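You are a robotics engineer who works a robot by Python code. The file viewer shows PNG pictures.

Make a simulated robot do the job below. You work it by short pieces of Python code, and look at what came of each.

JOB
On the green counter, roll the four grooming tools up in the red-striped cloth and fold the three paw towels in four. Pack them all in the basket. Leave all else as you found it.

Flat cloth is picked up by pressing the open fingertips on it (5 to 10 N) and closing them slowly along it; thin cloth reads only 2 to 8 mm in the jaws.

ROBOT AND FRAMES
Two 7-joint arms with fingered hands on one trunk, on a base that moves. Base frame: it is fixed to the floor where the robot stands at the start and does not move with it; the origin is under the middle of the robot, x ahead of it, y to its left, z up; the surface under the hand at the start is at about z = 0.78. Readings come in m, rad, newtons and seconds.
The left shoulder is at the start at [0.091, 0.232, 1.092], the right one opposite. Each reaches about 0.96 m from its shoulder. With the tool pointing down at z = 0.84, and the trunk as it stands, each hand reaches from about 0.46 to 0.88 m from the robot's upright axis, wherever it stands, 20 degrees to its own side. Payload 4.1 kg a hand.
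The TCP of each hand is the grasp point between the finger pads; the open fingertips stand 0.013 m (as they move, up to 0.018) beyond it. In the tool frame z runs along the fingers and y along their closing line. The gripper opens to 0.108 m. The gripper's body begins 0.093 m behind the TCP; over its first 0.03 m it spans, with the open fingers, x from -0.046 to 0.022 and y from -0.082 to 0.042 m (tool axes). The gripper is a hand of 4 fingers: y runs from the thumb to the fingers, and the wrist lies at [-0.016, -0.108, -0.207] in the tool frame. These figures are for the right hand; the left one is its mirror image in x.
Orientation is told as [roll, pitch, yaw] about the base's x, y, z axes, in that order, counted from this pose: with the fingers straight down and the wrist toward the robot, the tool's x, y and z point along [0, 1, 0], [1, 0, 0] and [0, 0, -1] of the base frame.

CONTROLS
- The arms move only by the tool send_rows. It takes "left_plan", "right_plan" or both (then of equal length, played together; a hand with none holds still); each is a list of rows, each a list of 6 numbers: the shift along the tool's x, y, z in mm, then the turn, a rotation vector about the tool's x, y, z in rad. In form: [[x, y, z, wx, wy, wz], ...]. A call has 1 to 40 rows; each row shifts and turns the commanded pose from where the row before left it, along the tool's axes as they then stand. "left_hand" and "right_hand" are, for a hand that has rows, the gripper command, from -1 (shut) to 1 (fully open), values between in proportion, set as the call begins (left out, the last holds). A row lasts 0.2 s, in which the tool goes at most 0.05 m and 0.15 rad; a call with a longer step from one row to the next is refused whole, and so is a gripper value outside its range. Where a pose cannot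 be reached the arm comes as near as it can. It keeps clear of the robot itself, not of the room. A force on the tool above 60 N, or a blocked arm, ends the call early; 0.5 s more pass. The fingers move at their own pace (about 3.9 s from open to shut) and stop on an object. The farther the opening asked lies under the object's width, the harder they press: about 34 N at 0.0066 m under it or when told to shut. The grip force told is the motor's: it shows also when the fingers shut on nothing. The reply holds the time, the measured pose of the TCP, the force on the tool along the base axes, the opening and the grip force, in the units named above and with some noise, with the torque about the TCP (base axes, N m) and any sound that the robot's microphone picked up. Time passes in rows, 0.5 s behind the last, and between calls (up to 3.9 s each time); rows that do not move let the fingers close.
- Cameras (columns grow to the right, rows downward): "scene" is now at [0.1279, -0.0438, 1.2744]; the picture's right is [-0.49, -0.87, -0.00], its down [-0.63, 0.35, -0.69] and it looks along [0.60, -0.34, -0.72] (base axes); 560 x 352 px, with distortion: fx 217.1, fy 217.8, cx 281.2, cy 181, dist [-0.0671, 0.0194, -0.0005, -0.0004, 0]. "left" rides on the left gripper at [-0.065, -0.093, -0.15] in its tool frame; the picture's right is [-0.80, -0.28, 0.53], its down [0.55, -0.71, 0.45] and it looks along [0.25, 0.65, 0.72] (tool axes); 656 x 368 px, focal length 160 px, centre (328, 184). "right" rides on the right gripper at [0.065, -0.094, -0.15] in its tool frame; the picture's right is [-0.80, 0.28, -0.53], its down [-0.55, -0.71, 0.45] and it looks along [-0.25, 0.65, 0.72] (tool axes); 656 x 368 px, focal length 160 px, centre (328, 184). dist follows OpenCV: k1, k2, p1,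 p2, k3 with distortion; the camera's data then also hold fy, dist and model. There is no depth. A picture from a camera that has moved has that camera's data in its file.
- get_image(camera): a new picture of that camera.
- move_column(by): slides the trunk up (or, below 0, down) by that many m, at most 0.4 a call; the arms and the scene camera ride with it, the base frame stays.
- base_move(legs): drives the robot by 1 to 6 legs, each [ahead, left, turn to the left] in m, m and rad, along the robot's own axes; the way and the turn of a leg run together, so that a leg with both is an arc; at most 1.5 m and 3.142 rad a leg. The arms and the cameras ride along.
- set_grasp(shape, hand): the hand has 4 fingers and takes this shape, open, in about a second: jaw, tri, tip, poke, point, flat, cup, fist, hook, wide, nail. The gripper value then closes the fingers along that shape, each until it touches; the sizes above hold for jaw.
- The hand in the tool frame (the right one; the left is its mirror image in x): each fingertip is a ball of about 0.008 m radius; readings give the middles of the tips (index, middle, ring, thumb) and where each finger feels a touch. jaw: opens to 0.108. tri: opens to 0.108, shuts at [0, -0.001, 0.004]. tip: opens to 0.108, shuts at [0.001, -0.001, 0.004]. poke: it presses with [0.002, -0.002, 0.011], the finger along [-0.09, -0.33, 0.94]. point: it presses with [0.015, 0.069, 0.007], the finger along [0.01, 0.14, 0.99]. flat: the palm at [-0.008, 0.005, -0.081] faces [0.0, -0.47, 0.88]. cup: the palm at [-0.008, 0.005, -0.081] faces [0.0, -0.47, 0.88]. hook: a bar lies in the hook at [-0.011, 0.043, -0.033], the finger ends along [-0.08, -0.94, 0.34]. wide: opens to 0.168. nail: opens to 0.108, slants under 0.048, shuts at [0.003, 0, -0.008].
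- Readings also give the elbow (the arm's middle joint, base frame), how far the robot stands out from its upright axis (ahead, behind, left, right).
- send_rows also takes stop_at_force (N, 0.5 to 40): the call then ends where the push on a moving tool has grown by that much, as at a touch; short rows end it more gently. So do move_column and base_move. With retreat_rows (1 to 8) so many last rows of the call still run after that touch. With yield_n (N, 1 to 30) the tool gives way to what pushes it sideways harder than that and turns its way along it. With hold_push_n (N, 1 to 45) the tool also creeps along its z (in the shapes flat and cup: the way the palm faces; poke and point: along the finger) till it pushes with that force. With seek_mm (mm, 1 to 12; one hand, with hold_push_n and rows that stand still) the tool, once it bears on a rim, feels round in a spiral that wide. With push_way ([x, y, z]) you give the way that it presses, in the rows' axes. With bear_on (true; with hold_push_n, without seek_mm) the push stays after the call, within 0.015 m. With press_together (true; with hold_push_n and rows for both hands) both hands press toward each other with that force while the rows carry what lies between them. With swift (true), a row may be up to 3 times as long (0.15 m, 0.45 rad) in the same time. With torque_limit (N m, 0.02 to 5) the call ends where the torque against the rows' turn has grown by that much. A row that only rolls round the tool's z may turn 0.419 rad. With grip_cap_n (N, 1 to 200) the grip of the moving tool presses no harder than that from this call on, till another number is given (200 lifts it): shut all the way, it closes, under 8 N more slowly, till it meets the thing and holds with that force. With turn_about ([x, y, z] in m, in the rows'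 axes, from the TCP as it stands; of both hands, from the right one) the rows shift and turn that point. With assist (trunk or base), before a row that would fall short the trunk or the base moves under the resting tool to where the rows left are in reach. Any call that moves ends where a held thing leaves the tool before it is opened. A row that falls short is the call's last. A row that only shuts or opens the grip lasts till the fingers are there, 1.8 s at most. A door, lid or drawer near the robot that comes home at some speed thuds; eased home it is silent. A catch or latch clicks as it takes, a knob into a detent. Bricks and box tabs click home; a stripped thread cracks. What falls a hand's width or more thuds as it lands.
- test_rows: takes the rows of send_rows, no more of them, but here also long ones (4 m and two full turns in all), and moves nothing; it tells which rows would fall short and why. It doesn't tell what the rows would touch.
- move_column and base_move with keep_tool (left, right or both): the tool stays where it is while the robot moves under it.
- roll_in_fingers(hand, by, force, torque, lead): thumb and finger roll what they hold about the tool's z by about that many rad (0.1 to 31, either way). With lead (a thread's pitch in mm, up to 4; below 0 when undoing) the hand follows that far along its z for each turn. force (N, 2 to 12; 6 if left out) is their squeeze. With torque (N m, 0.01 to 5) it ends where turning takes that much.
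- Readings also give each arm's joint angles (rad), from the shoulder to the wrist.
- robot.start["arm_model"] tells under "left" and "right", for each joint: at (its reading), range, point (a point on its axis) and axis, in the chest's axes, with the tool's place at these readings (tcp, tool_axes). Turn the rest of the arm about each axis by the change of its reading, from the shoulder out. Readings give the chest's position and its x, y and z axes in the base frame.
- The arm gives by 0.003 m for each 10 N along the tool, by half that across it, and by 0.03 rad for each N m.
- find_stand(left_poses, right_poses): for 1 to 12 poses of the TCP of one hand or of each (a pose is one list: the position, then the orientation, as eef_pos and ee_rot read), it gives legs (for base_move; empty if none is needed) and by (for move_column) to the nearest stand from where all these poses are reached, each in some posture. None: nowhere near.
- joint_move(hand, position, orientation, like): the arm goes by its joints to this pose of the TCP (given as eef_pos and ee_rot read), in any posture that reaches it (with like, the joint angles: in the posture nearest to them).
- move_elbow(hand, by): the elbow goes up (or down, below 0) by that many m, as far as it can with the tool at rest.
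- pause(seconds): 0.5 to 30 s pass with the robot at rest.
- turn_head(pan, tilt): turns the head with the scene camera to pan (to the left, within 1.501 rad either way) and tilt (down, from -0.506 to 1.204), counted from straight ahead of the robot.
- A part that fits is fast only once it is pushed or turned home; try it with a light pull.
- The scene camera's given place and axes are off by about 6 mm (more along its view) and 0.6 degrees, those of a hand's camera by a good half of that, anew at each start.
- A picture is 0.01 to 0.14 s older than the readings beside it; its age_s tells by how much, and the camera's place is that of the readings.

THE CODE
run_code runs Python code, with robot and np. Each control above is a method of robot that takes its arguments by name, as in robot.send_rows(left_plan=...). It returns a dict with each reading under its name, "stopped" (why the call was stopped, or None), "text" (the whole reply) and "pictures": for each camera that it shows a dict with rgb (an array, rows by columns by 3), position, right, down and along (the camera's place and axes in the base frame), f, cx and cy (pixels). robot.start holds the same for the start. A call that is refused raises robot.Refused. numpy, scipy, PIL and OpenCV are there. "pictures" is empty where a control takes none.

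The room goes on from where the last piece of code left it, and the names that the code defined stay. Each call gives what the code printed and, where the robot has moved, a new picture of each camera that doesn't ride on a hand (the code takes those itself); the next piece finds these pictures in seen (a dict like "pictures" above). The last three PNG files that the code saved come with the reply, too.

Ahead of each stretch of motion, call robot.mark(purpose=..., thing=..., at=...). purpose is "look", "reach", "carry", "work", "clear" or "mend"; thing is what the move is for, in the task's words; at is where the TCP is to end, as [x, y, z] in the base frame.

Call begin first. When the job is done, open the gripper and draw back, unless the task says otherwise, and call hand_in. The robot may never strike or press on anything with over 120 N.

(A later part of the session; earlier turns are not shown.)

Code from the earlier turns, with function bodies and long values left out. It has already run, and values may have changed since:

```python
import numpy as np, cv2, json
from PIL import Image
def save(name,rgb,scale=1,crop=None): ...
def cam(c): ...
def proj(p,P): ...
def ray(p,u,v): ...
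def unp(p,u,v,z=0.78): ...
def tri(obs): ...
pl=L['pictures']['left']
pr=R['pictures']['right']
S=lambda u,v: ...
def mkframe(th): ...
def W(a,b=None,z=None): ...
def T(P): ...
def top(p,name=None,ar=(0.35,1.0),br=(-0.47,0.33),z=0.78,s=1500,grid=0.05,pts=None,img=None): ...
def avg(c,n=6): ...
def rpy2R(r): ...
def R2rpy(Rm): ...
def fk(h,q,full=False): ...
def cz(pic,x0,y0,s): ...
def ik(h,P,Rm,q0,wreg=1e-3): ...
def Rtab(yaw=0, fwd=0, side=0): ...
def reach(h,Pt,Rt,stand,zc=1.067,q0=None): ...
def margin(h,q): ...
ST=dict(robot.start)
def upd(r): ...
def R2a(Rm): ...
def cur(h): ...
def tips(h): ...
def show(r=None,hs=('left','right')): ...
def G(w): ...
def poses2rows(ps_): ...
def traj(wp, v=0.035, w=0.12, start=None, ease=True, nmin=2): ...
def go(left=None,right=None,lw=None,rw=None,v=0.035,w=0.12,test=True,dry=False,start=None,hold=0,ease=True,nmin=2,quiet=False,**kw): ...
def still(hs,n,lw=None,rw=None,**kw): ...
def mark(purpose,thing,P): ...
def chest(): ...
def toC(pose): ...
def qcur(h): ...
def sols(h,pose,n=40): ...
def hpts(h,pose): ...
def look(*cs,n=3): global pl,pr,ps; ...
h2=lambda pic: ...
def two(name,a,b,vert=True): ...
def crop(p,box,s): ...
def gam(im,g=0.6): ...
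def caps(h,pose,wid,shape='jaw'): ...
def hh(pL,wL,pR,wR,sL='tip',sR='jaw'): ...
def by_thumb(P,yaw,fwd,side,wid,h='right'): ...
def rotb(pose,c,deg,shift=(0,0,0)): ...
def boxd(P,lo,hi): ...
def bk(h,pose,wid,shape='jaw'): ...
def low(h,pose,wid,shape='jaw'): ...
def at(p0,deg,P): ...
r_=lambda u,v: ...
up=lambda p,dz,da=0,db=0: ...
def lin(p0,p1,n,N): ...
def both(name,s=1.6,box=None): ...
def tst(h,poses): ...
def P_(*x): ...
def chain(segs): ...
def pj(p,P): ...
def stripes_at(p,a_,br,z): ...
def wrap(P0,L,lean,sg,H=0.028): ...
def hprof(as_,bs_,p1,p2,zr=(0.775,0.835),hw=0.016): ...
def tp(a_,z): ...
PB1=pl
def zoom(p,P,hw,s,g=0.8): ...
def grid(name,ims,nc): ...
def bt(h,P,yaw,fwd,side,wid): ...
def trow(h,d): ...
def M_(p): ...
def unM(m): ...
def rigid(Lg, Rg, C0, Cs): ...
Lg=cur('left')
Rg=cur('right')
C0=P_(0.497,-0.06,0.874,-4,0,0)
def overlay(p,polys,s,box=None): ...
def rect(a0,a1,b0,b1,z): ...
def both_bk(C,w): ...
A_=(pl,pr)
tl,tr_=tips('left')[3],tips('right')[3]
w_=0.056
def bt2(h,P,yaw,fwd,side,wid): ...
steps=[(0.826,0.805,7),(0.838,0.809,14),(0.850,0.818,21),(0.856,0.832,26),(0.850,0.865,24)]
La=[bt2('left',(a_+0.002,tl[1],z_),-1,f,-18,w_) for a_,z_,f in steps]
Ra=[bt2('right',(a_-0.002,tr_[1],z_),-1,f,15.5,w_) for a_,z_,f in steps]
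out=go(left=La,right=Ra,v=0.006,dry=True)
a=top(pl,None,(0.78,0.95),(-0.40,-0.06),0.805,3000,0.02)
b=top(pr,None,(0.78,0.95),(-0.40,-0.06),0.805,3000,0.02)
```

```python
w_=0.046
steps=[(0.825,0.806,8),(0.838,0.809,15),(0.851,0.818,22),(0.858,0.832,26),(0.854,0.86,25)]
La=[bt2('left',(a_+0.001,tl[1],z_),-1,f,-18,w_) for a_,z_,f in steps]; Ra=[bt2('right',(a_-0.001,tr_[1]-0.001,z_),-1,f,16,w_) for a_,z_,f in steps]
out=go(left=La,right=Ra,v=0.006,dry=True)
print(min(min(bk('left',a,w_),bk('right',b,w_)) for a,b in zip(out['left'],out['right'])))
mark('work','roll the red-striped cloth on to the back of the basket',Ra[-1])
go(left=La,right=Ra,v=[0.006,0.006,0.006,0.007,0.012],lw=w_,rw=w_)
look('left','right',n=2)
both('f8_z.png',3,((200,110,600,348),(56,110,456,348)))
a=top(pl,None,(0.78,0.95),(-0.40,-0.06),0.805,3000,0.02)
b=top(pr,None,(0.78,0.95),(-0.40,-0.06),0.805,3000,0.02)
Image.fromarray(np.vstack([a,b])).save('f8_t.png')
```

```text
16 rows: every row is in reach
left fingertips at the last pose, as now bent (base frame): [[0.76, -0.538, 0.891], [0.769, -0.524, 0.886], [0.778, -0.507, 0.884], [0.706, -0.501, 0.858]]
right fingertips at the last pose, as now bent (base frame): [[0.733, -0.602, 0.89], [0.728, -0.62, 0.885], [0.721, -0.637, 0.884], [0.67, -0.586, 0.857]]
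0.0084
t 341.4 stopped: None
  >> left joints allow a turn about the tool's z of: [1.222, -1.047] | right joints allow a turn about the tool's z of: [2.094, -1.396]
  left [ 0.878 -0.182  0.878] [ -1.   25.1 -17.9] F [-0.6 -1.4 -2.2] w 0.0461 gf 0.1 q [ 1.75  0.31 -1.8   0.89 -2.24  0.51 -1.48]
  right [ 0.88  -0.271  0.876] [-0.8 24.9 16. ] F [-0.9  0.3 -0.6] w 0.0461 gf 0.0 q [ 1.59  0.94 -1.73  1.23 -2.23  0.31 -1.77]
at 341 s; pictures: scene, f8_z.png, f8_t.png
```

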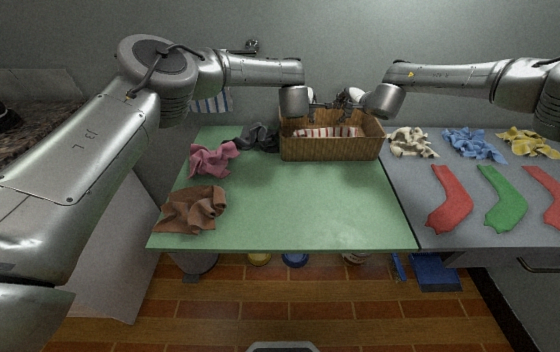

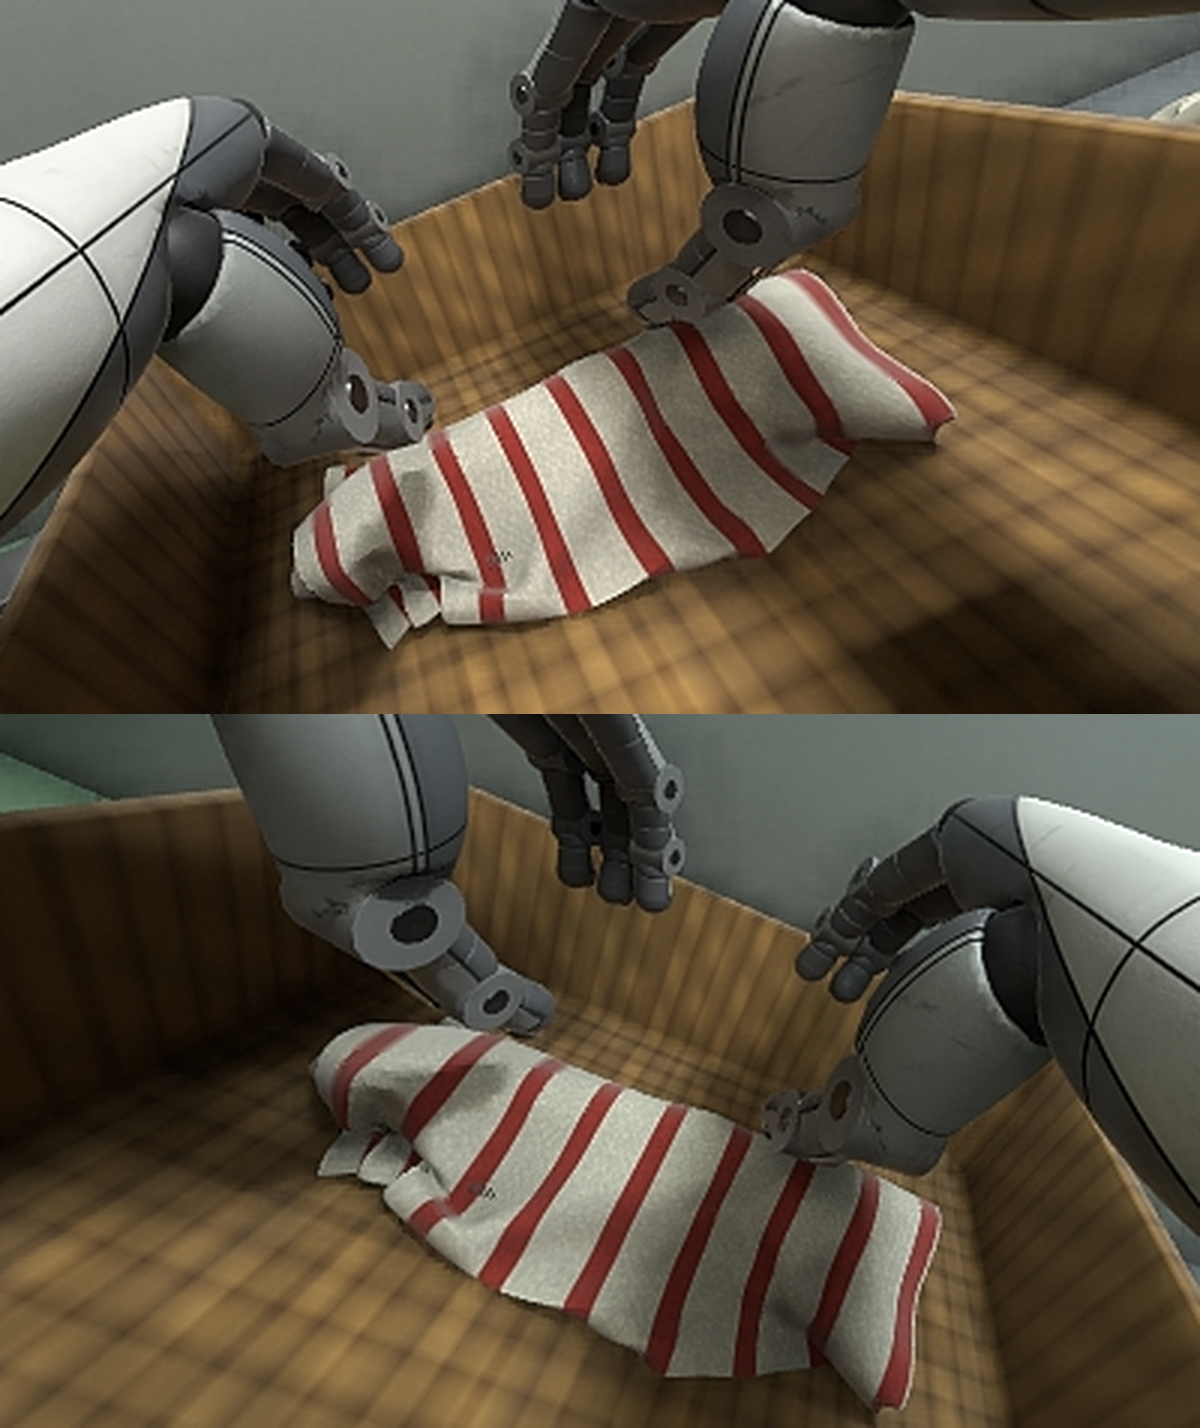

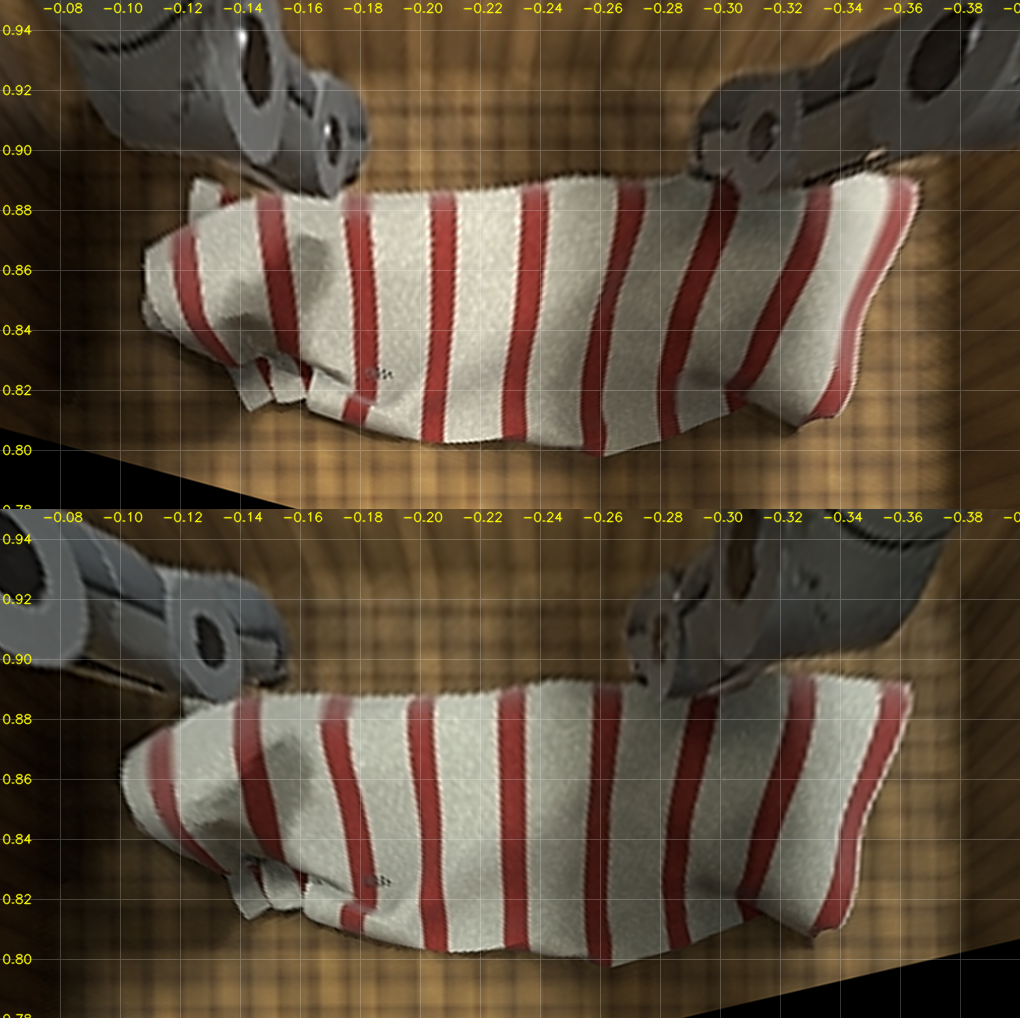

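```python
cl,cr=cur('left'),cur('right')
L1_=[P_(0.85,-0.15,0.94,-1,20,-14),P_(0.79,-0.05,0.965,-5,10,-6),P_(0.74,0.03,0.96,-10,2,0)]
R1_=[P_(0.855,-0.268,0.885,0,14,13),P_(0.82,-0.25,0.865,0,2,6),P_(0.800,-0.232,0.835,0,-8,0)]
R2_=[P_(0.796,-0.230,0.8065,0,-9,0),P_(0.825,-0.230,0.805,0,2,0),P_(0.864,-0.230,0.8045,0,14,0)]
t,o=chain([dict(left=L1_,right=R1_,v=0.025),dict(right=R2_,v=0.012)]); print(t)
print([(bk('left',a,0.046),bk('right',b,0.03),hh(a,0.046,b,0.03,'jaw','jaw')[0].item()) for a,b in zip(o[0]['left'],o[0]['right'])])
print([(bk('right',b,0.004),low('right',b,0.004)) for b in o[1]['right']])
```

```text
21 every row is in reach
[(0.0152, 0.0225, 0.0164), (0.0288, 0.0306, 0.0195), (0.0489, 0.0386, 0.0265), (0.066, 0.0461, 0.035), (0.0661, 0.0465, 0.0445), (0.0634, 0.0413, 0.0582), (0.0606, 0.0354, 0.074), (0.0601, 0.0295, 0.0901), (0.0634, 0.024, 0.1047), (0.0702, 0.019, 0.1185), (0.0775, 0.0138, 0.1332), (0.0851, 0.0087, 0.1485), (0.0951, 0.0047, 0.1532)]
[(0.0172, 0.8201), (0.0131, 0.8052), (0.0111, 0.7944), (0.011, 0.7912), (0.0145, 0.7911), (0.0189, 0.7917), (0.0224, 0.7921), (0.0259, 0.7914), (0.0239, 0.7907), (0.0221, 0.7902)]
at 341 s; pictures: scene
```

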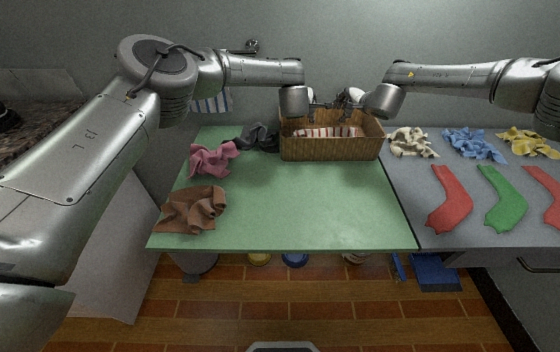

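```python
R1_=[P_(0.855,-0.268,0.885,0,14,13),P_(0.822,-0.25,0.862,0,2,6),P_(0.804,-0.230,0.818,0,-6,0)]
mark('reach','roll of red-striped cloth',R1_[-1])
go(left=L1_,right=R1_,v=0.025,rw=0.006,grip_cap_n=20)
look('left','right','scene',n=2); PG1=pl
go(right=[P_(0.803,-0.230,0.797,0,-6,0)],v=0.004,ease=False,stop_at_force=5)
print(tips('right'))
look('right',n=1)
grid('f9_z.png',[gam(crop(PG1,(0,0,656,368),2),0.7),gam(crop(pr,(130,100,460,300),4),0.75)],1)
```

```text
t 345.3 stopped: None
  >> left joints allow a turn about the tool's z of: [0.349, -2.269] | right joints allow a turn about the tool's z of: [1.396, -0.349]
  left [0.74  0.03  0.959] [-9.8  1.8 -0.4] F [-0.5 -1.  -1.7] w 0.0461 gf 0.1 q [ 1.92  0.9  -1.82  1.45 -1.58  0.83 -2.28]
  right [ 0.803 -0.229  0.818] [-0.  -5.9 -0. ] F [-0.1 -0.2  0.5] w 0.0054 gf 0.1 q [ 1.73  0.74 -2.    1.09 -1.39  0.72 -2.4 ]
t 347.3 stopped: stopped in row 6 (right hand): the force on the tool changed by as much as was asked; the commanded pose now lies on the row's line, as far along as the tool got
  >> right joints allow a turn about the tool's z of: [1.396, -0.349] | stopped in row 6 (right hand): the force on the tool changed by as much as was asked; the commanded pose now lies on the row's line, as far along as the tool got
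  right [ 0.803 -0.23   0.799] [-0.  -5.9 -0. ] F [0.2 0.5 2.2] w 0.0058 gf 0.0 q [ 1.7   0.73 -2.    1.09 -1.41  0.7  -2.39]
[[ 0.813 -0.221  0.794]
 [ 0.813 -0.24   0.793]
 [ 0.815 -0.258  0.799]
 [ 0.792 -0.229  0.797]]
at 347 s; pictures: scene, f9_z.png
```

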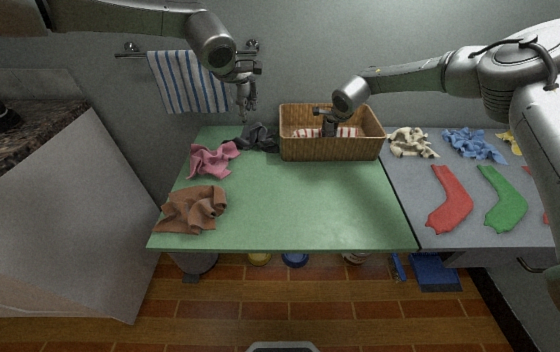

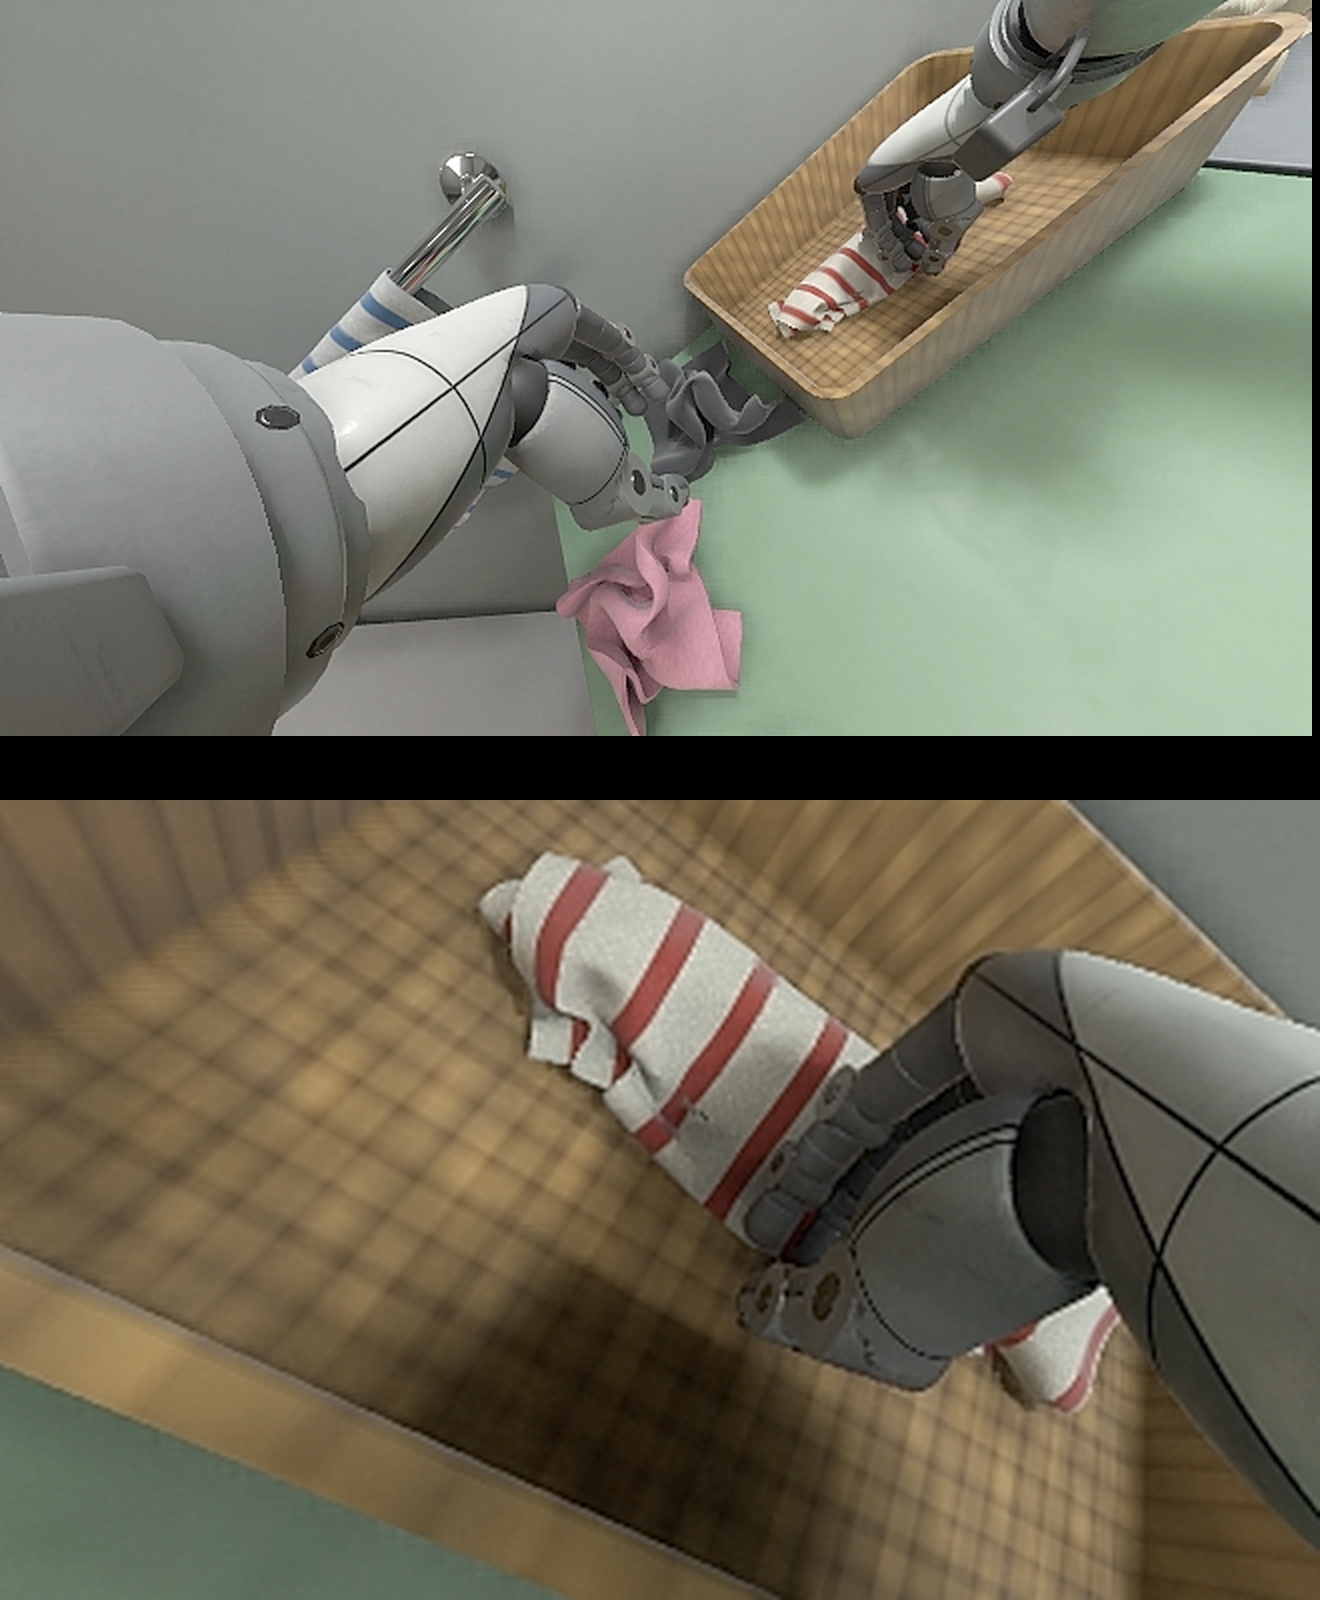

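```python
Re=P_(0.866,-0.232,0.7992,0,-2,0)
mark('carry','roll of red-striped cloth',Re)
go(right=[Re],v=0.005,ease=False,stop_at_force=7)
print(tips('right'))
look('left','right',n=2)
grid('g0_z.png',[gam(crop(pl,(340,20,620,220),4.5),0.8),gam(crop(pr,(130,100,460,300),4),0.75)],1)
```

```text
t 350.3 stopped: None
  >> right joints allow a turn about the tool's z of: [0.873, -0.175]
  right [ 0.866 -0.233  0.799] [-0.2 -2.2  0. ] F [-2.5  0.5  1.4] w 0.0058 gf 0.1 q [ 1.61  0.63 -1.92  0.79 -1.34  0.7  -2.6 ]
[[ 0.876 -0.223  0.795]
 [ 0.875 -0.242  0.796]
 [ 0.878 -0.261  0.8  ]
 [ 0.855 -0.231  0.796]]
at 350 s; pictures: scene, g0_z.png
```

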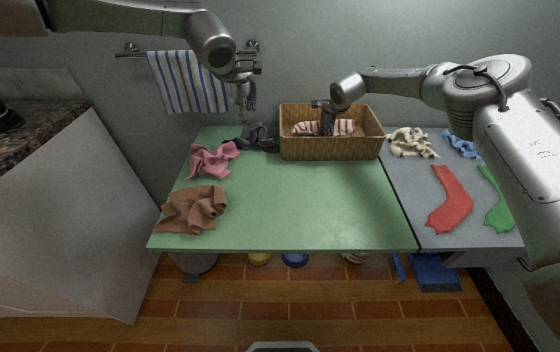

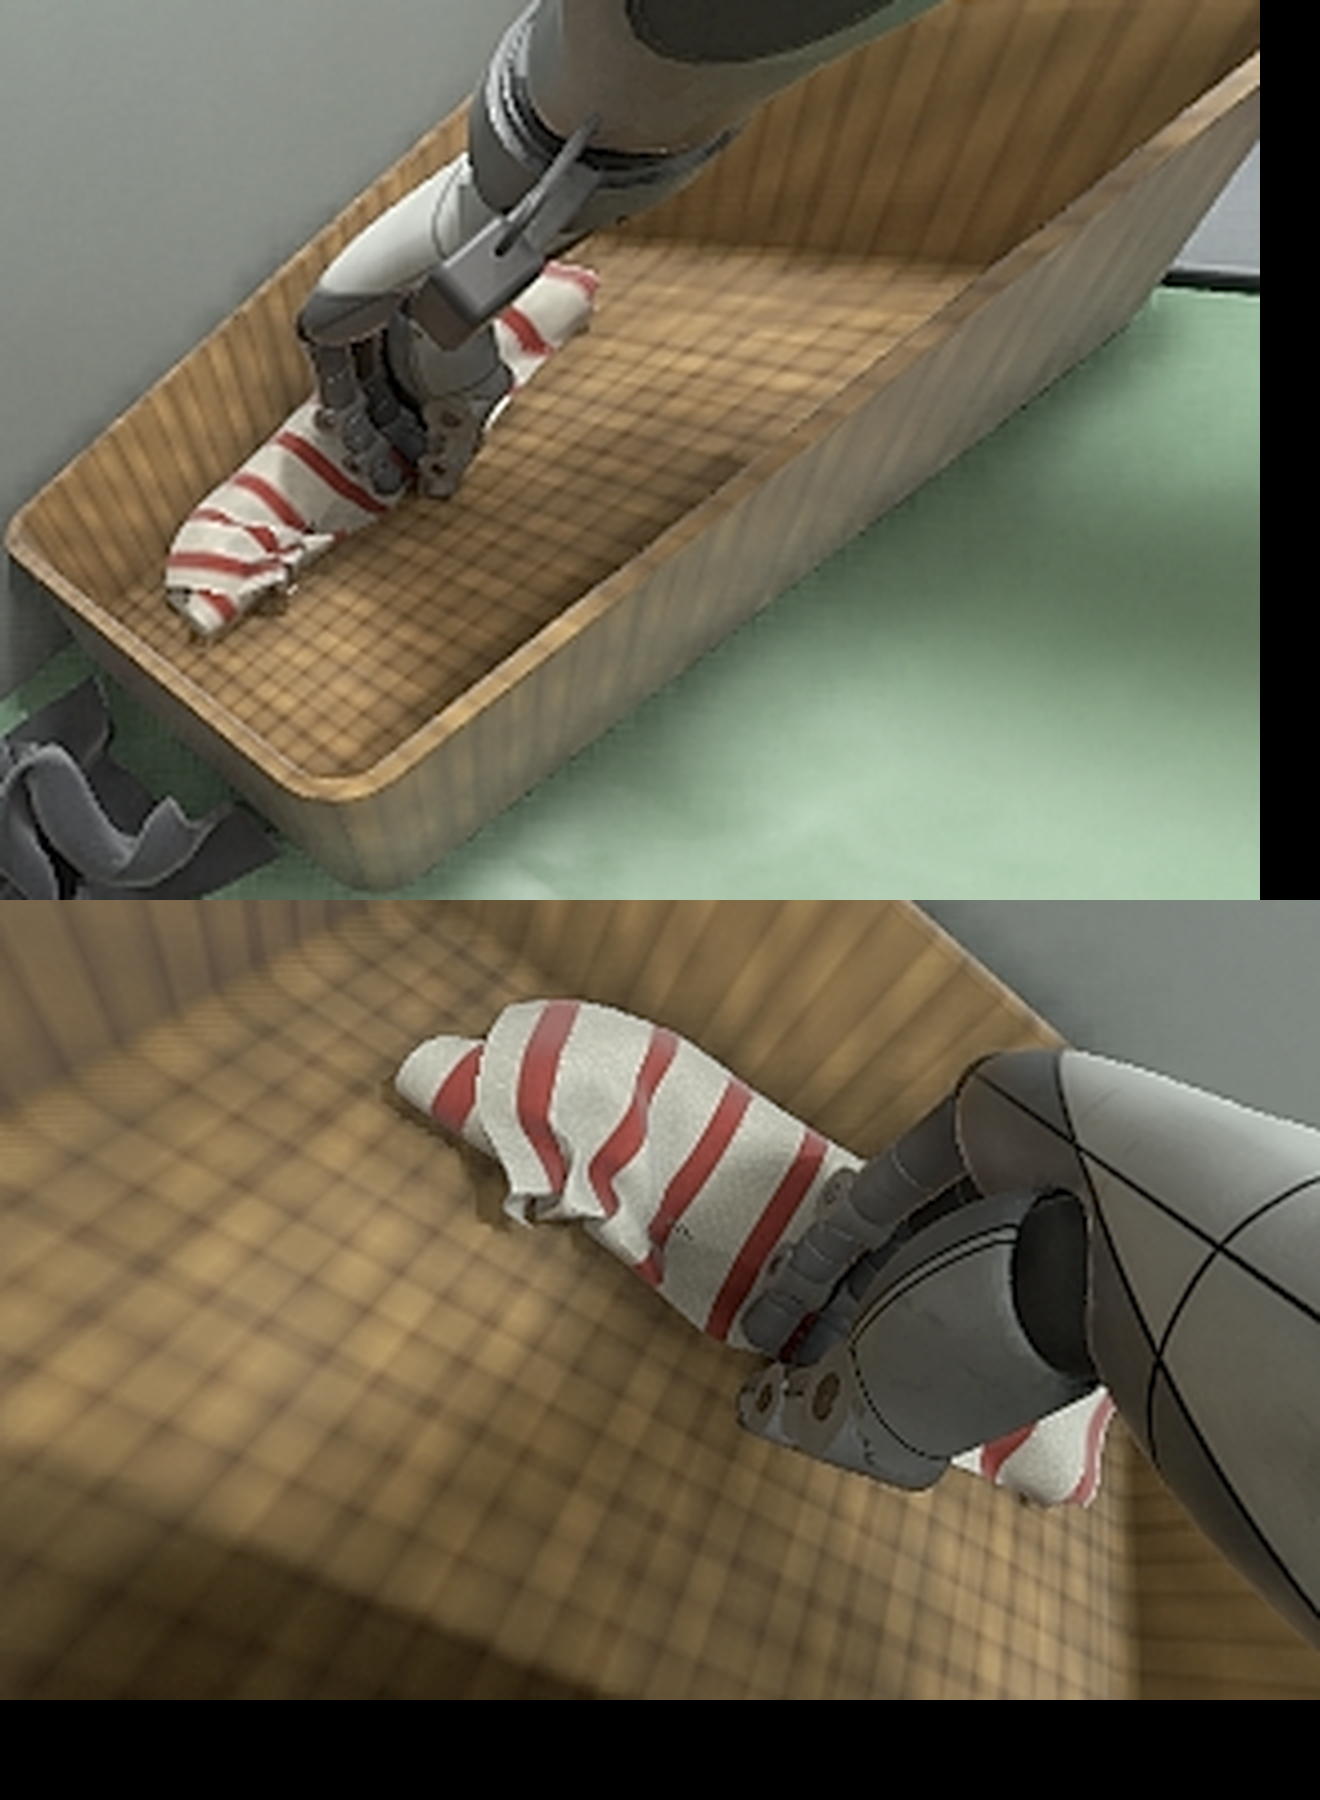

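```python
R1_=[P_(0.858,-0.232,0.815,0,-1,0),P_(0.845,-0.228,0.87,0,0,0),P_(0.815,-0.21,0.925,2,0,0)]
L1_=[P_(0.70,0.07,0.955,-10,0,0),P_(0.62,0.16,0.93,-10,0,0),P_(0.56,0.21,0.90,-10,0,0)]
mark('clear','roll of red-striped cloth',R1_[-1])
go(left=L1_,right=R1_,v=[0.025,0.035,0.035],rw=0.045)
look('left','right','scene',n=3); PB2=pl; PR1=pr
grid('g1_z.png',[gam(crop(pl,(200,90,656,368),3),0.8),gam(crop(pr,(130,100,460,300),4),0.75)],1)
top(pr,'g1_t.png',(0.78,0.96),(-0.40,-0.06),0.80,3000,0.02);
```

```text
t 353.5 stopped: None
  >> left joints allow a turn about the tool's z of: [0.349, -5.76] | right joints allow a turn about the tool's z of: [1.571, -0.349]
  left [0.56  0.211 0.9  ] [-9.8 -0.1 -0.1] F [ 0.  -1.5 -0.6] w 0.0461 gf 0.0 q [ 1.89  1.52 -1.92  2.1  -1.83  0.78 -2.2 ]
  right [ 0.815 -0.211  0.924] [ 1.9 -0.1 -0.1] F [-0.8  1.3  0. ] w 0.0439 gf 0.1 q [ 1.87  0.79 -1.96  1.13 -1.4   0.77 -2.42]
at 354 s; pictures: scene, g1_z.png, g1_t.png
```

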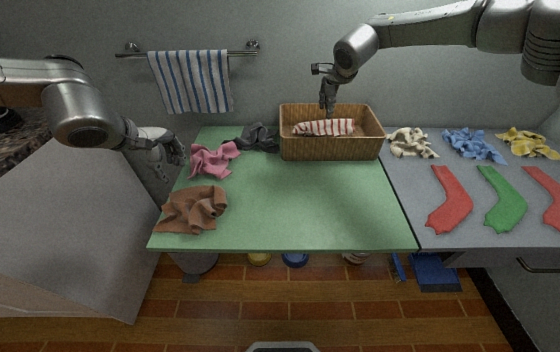

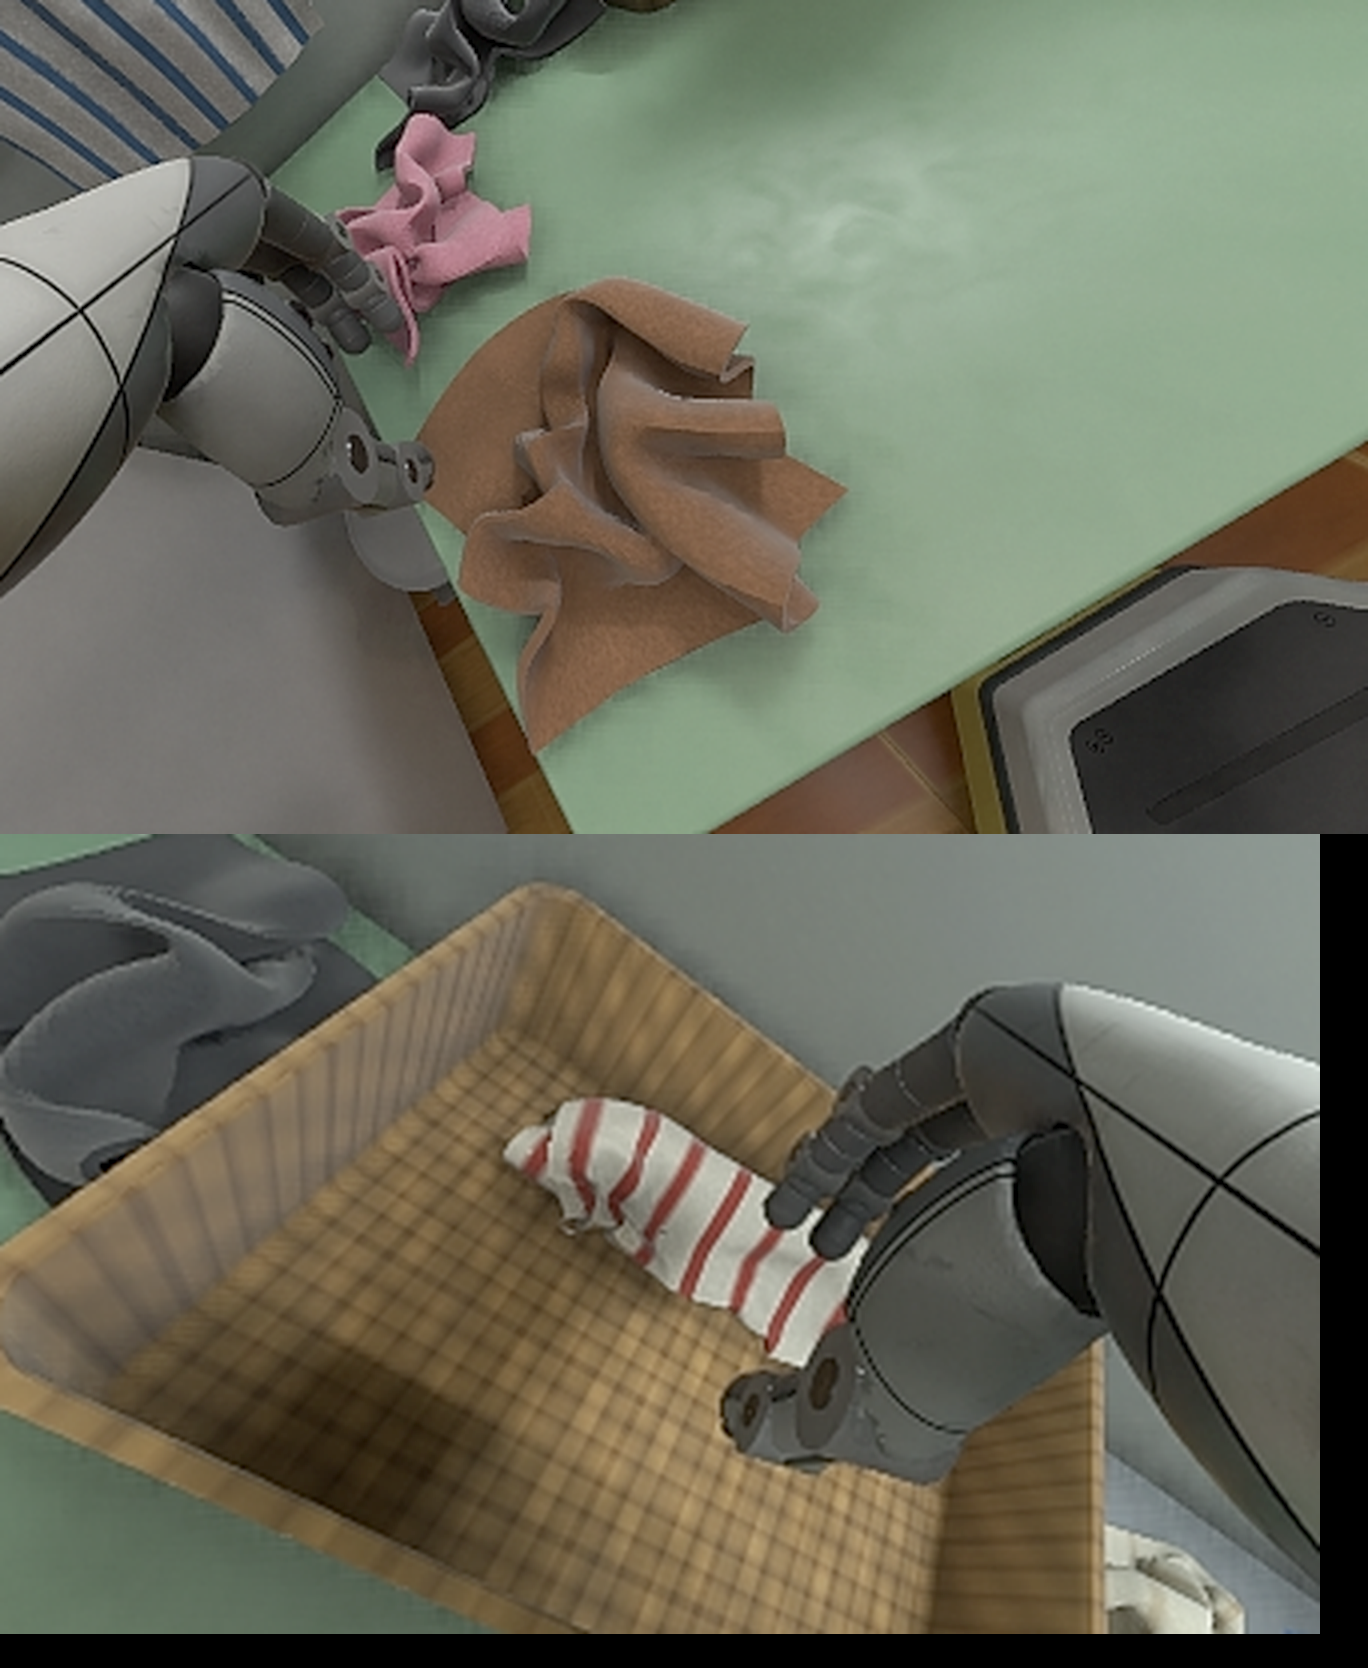

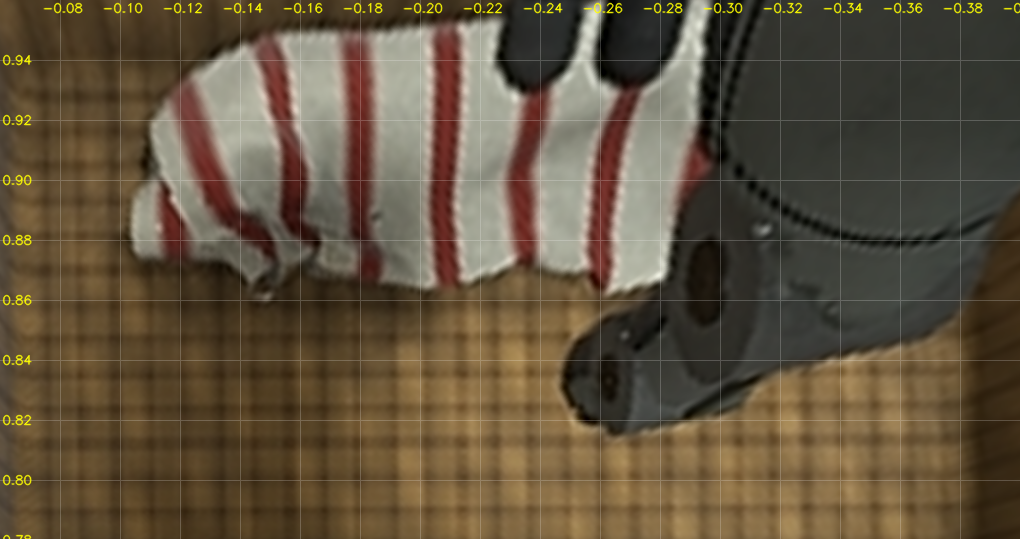

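```python
print(T(np.array(PB2['position'])),T(np.array(PB1['position'])))
a=top(PB2,None,(0.38,0.66),(0.04,0.32),0.784,2800,0.02,img=np.array(gam(PB2['rgb'],0.7)))
b=top(PB1,None,(0.38,0.66),(0.04,0.32),0.784,2800,0.02,img=np.array(gam(PB1['rgb'],0.7)))
Image.fromarray(np.hstack([a,b])).save('g2_t.png')
grid('g2_z.png',[zoom(PB2,(0.52,0.18,0.80),90,5,0.7),zoom(PB1,(0.52,0.18,0.80),90,5,0.7)],2)
```

```text
[0.457 0.162 1.05 ] [0.409 0.115 1.046]
at 354 s; pictures: g2_t.png, g2_z.png
```

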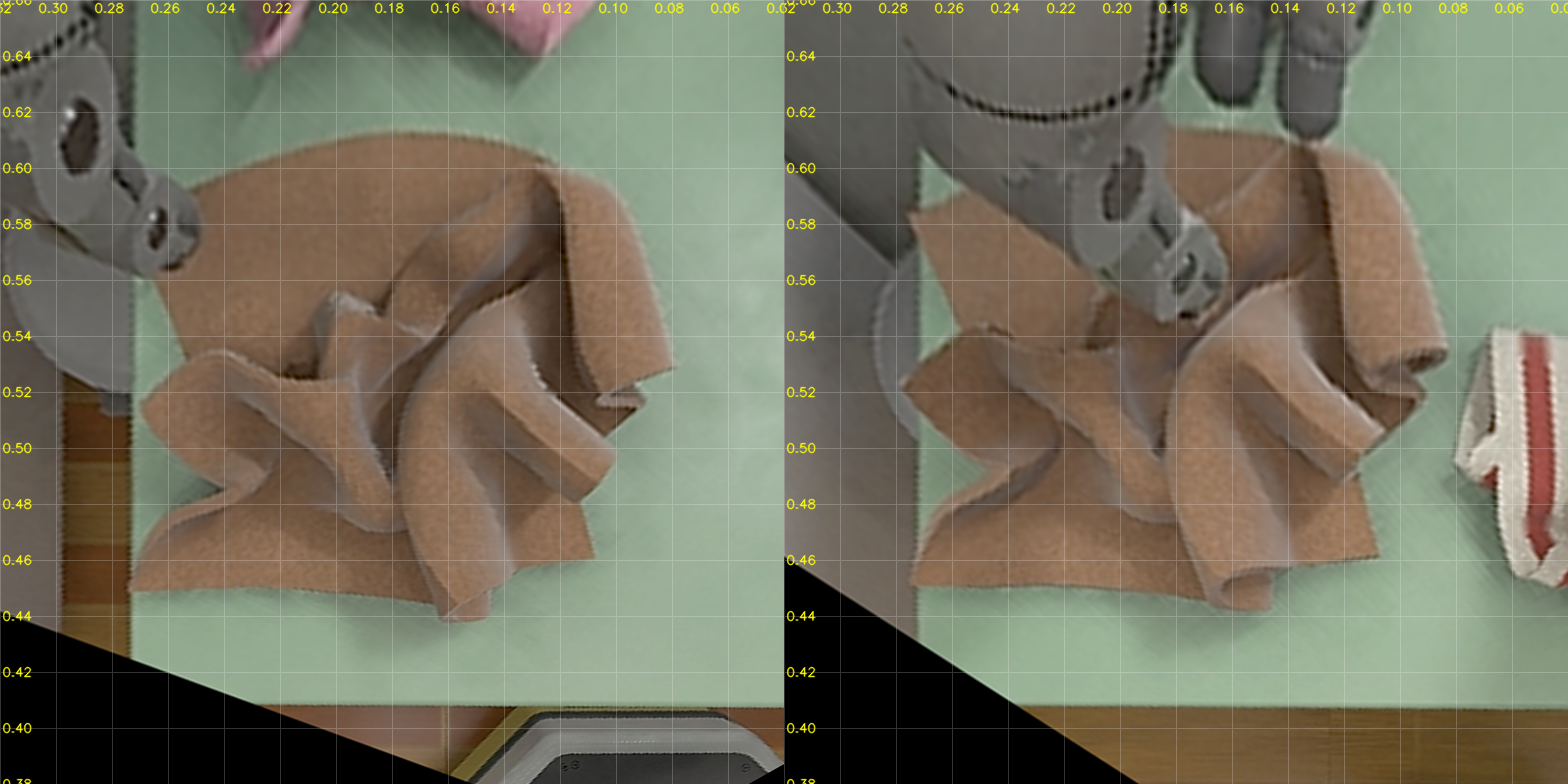

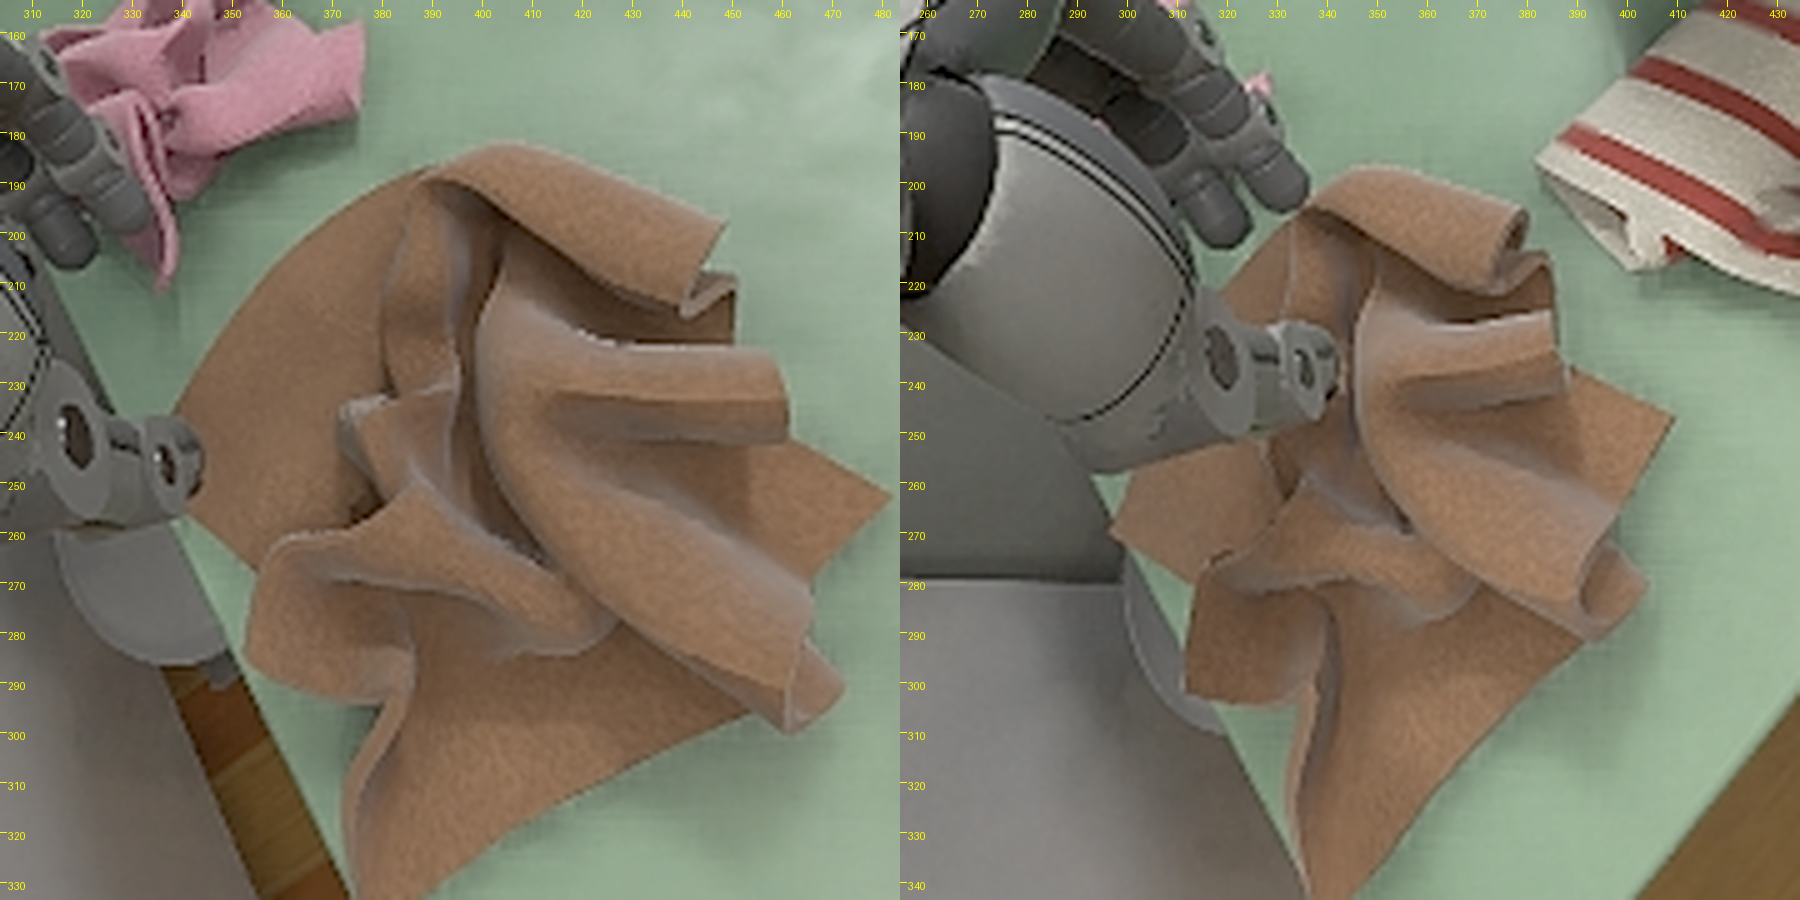

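```python
for h in ('left','right'):
    o,C=chest(); q=np.array(ST[h+'_joint angles'])
    for q4 in (0.1,0.4,0.7,2.3,2.5):
        q[3]=q4; P,Rt,pts,axs=fk(h,q,True); print(h,q4,np.linalg.norm(pts[5]-pts[1]).round(3),end=' | ')
    print((C@pts[1]+o).round(3), (Rt.T@(pts[5]-P)).round(3),(Rt.T@(pts[6]-P)).round(3))
def feas(h,pose,dz=0,da=0,db=0,n=14):
    p=np.array(pose,float).copy(); p[:3]-=(da,db,dz)
    s=sols(h,p,n)
    if len(s)==0: return 'none'
    s=s[s[:,9]>p[2]+0.05]
    if len(s)==0: return 'low'
    return '%.2f-%.2f'%(s[:,3].min(),s[:,3].max())
PS=[('left',(0.40,0.25,0.785,0,45,-8)),('right',(0.40,0.12,0.785,0,45,8)),('left',(0.45,-0.02,0.81,0,50,0)),('right',(0.45,-0.22,0.81,0,50,0)),('right',(0.52,-0.12,0.80,90,0,0)),('right',(0.80,-0.18,0.81,90,20,-8)),('right',(0.80,-0.33,0.81,90,-15,-8)),('left',(0.81,0.16,0.795,-30,0,0)),('right',(0.77,-0.03,0.795,0,0,10))]
for dz,da in ((0,0),(0.08,0),(0.14,0),(0.14,0.04)):
    print(dz,da,[feas(h,p,dz,da) for h,p in PS])
```

```text
left 0.1 0.715 | left 0.4 0.701 | left 0.7 0.671 | left 2.3 0.293 | left 2.5 0.228 | [0.106 0.164 1.095] [ 0.016 -0.108 -0.207] [ 0.016 -0.075 -0.163]
right 0.1 0.715 | right 0.4 0.701 | right 0.7 0.671 | right 2.3 0.291 | right 2.5 0.226 | [ 0.108 -0.297  1.096] [-0.016 -0.108 -0.207] [-0.016 -0.075 -0.163]
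0 0 ['2.38-2.51', '1.83-1.83', '2.26-2.26', 'low', '1.80-2.21', '0.52-0.99', '0.57-1.05', '0.99-1.44', '1.16-1.52']
0.08 0 ['2.03-2.51', '1.98-2.01', '2.11-2.11', 'low', '1.72-2.13', '0.31-0.82', '0.46-0.95', '0.90-1.35', '1.07-1.42']
0.14 0 ['1.99-2.38', '1.46-1.84', '1.91-1.95', '2.00-2.40', '1.63-2.03', '0.32-0.45', '0.27-0.83', '1.04-1.23', '0.92-1.29']
0.14 0.04 ['1.99-2.41', '1.48-1.88', '1.95-2.33', '2.04-2.44', '1.76-1.81', '0.56-0.95', '0.71-1.17', '1.02-1.43', '1.19-1.35']
at 354 s; pictures: none, as the robot has not moved
```

```python
def bf(h,P,yaw,fwd,side,wid):
    # pose that puts the point between index and middle tip centres at P
    return np.r_[np.array(P)-Rtab(yaw,fwd,side)@np.array([0,wid/2+0.008,0.004]),yaw,fwd,side]
def thumb(h,p,wid): return p[:3]+Rtab(*p[3:])@np.array([(-1 if h=='right' else 1)*0.006*wid/0.108,-(wid/2+0.008),0.003])
w0=0.092
FA=np.array([0.470,0.240,0.7925]);FB=np.array([0.481,0.126,0.7925])
LA=bf('left',FA,-8,25,0,w0);RB=bf('right',FB,18,25,0,w0)
FA2=np.array([0.409,0.240,0.7925]);FB2=np.array([0.409,0.110,0.7925])
LA2=bf('left',FA2,-8,25,0,w0);RB2=bf('right',FB2,18,25,0,w0)
LA3=bf('left',FA2,-8,38,0,0.004);RB3=bf('right',FB2,18,38,0,0.004)
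print(thumb('left',LA,w0),thumb('right',RB,w0),thumb('left',LA3,0.004))
s1=dict(left=[P_(0.52,0.23,0.895,-9,6,0),P_(0.45,0.245,0.86,-8,18,0),up(LA,0.03,-0.012),up(LA,0.006)],right=[P_(0.68,-0.12,0.95,6,5,0),P_(0.49,0.04,0.885,14,17,0),up(RB,0.03,-0.012),up(RB,0.006)])
t,o=chain([s1,dict(left=[LA2],right=[RB2]),dict(left=[LA3],right=[RB3]),dict(left=[P_(0.47,0.15,0.95,0,20,0),P_(0.47,-0.0,1.02,0,0,0)],right=[P_(0.47,-0.02,0.95,0,20,0),P_(0.47,-0.18,1.02,0,0,0)])]); print(t)
for k,w_ in zip(o,(w0,w0,0.05,0)): print([hh(a,w_,b,w_,'jaw','jaw')[0].item() for a,b in zip(k['left'],k['right'])])
```

```text
[0.373 0.259 0.748] [0.389 0.091 0.748] [0.393 0.242 0.781]
27 left hand would fall short: row 11, 12, 13, 16 (row 11: joint 4 at its end (1 is at the shoulder); short by 0.01 m and 0.035 rad; another posture of the arm reaches the last pose; with assist the robot looks for a place from which the rows are in reach)
right hand would fall short: row 16, 18 (row 16: the arm would meet the robot's body; short by 0.012 m and 0.0 rad; another posture of the arm reaches the last pose; with assist the robot looks for a place from which the rows are in reach)
[0.3435, 0.3252, 0.3073, 0.2894, 0.2648, 0.238, 0.21, 0.1818, 0.1541, 0.1279, 0.104, 0.0802, 0.056, 0.0412, 0.04]
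[0.04, 0.0476, 0.0556]
[0.0556, 0.0512, 0.0459]
[0.0459, 0.0281, 0.0122, 0.0007, -0.0044, -0.0019, 0.0031, 0.006, 0.0074, 0.008]
at 354 s; pictures: scene
```

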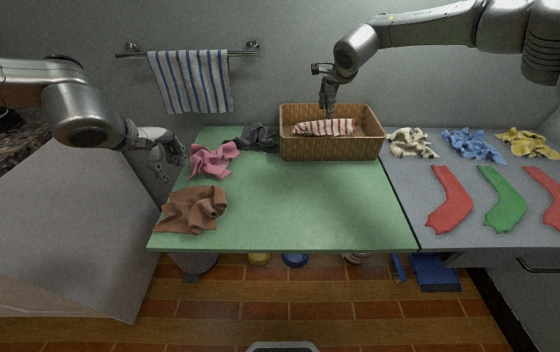

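```python
def shift(segs,dz,da=0,db=0):
    return [{k:([np.array(p,float)-np.array([da,db,dz,0,0,0]) for p in v] if k in('left','right') else v) for k,v in s.items()} for s in segs]
segs=[s1,dict(left=[LA2],right=[RB2]),dict(left=[LA3],right=[RB3]),dict(left=[P_(0.47,0.15,0.95,-8,20,0),P_(0.47,-0.0,1.02,-8,0,0)],right=[P_(0.47,-0.02,0.95,12,20,0),P_(0.47,-0.18,1.02,8,0,0)]),dict(left=[P_(0.66,0.0,0.90,-8,0,0),P_(0.46,0,0.81,-8,45,0)],right=[P_(0.66,-0.18,0.90,8,0,0),P_(0.46,-0.18,0.81,8,45,0)])]
for dz in (0.06,0.10,0.14,0.18):
    t,o=chain(shift(segs,dz)); print(dz,t[:420])
```

```text
0.06 too long 43
0.1 too long 44
0.14 too long 44
0.18 too long 45
at 354 s; pictures: none, as the robot has not moved
```

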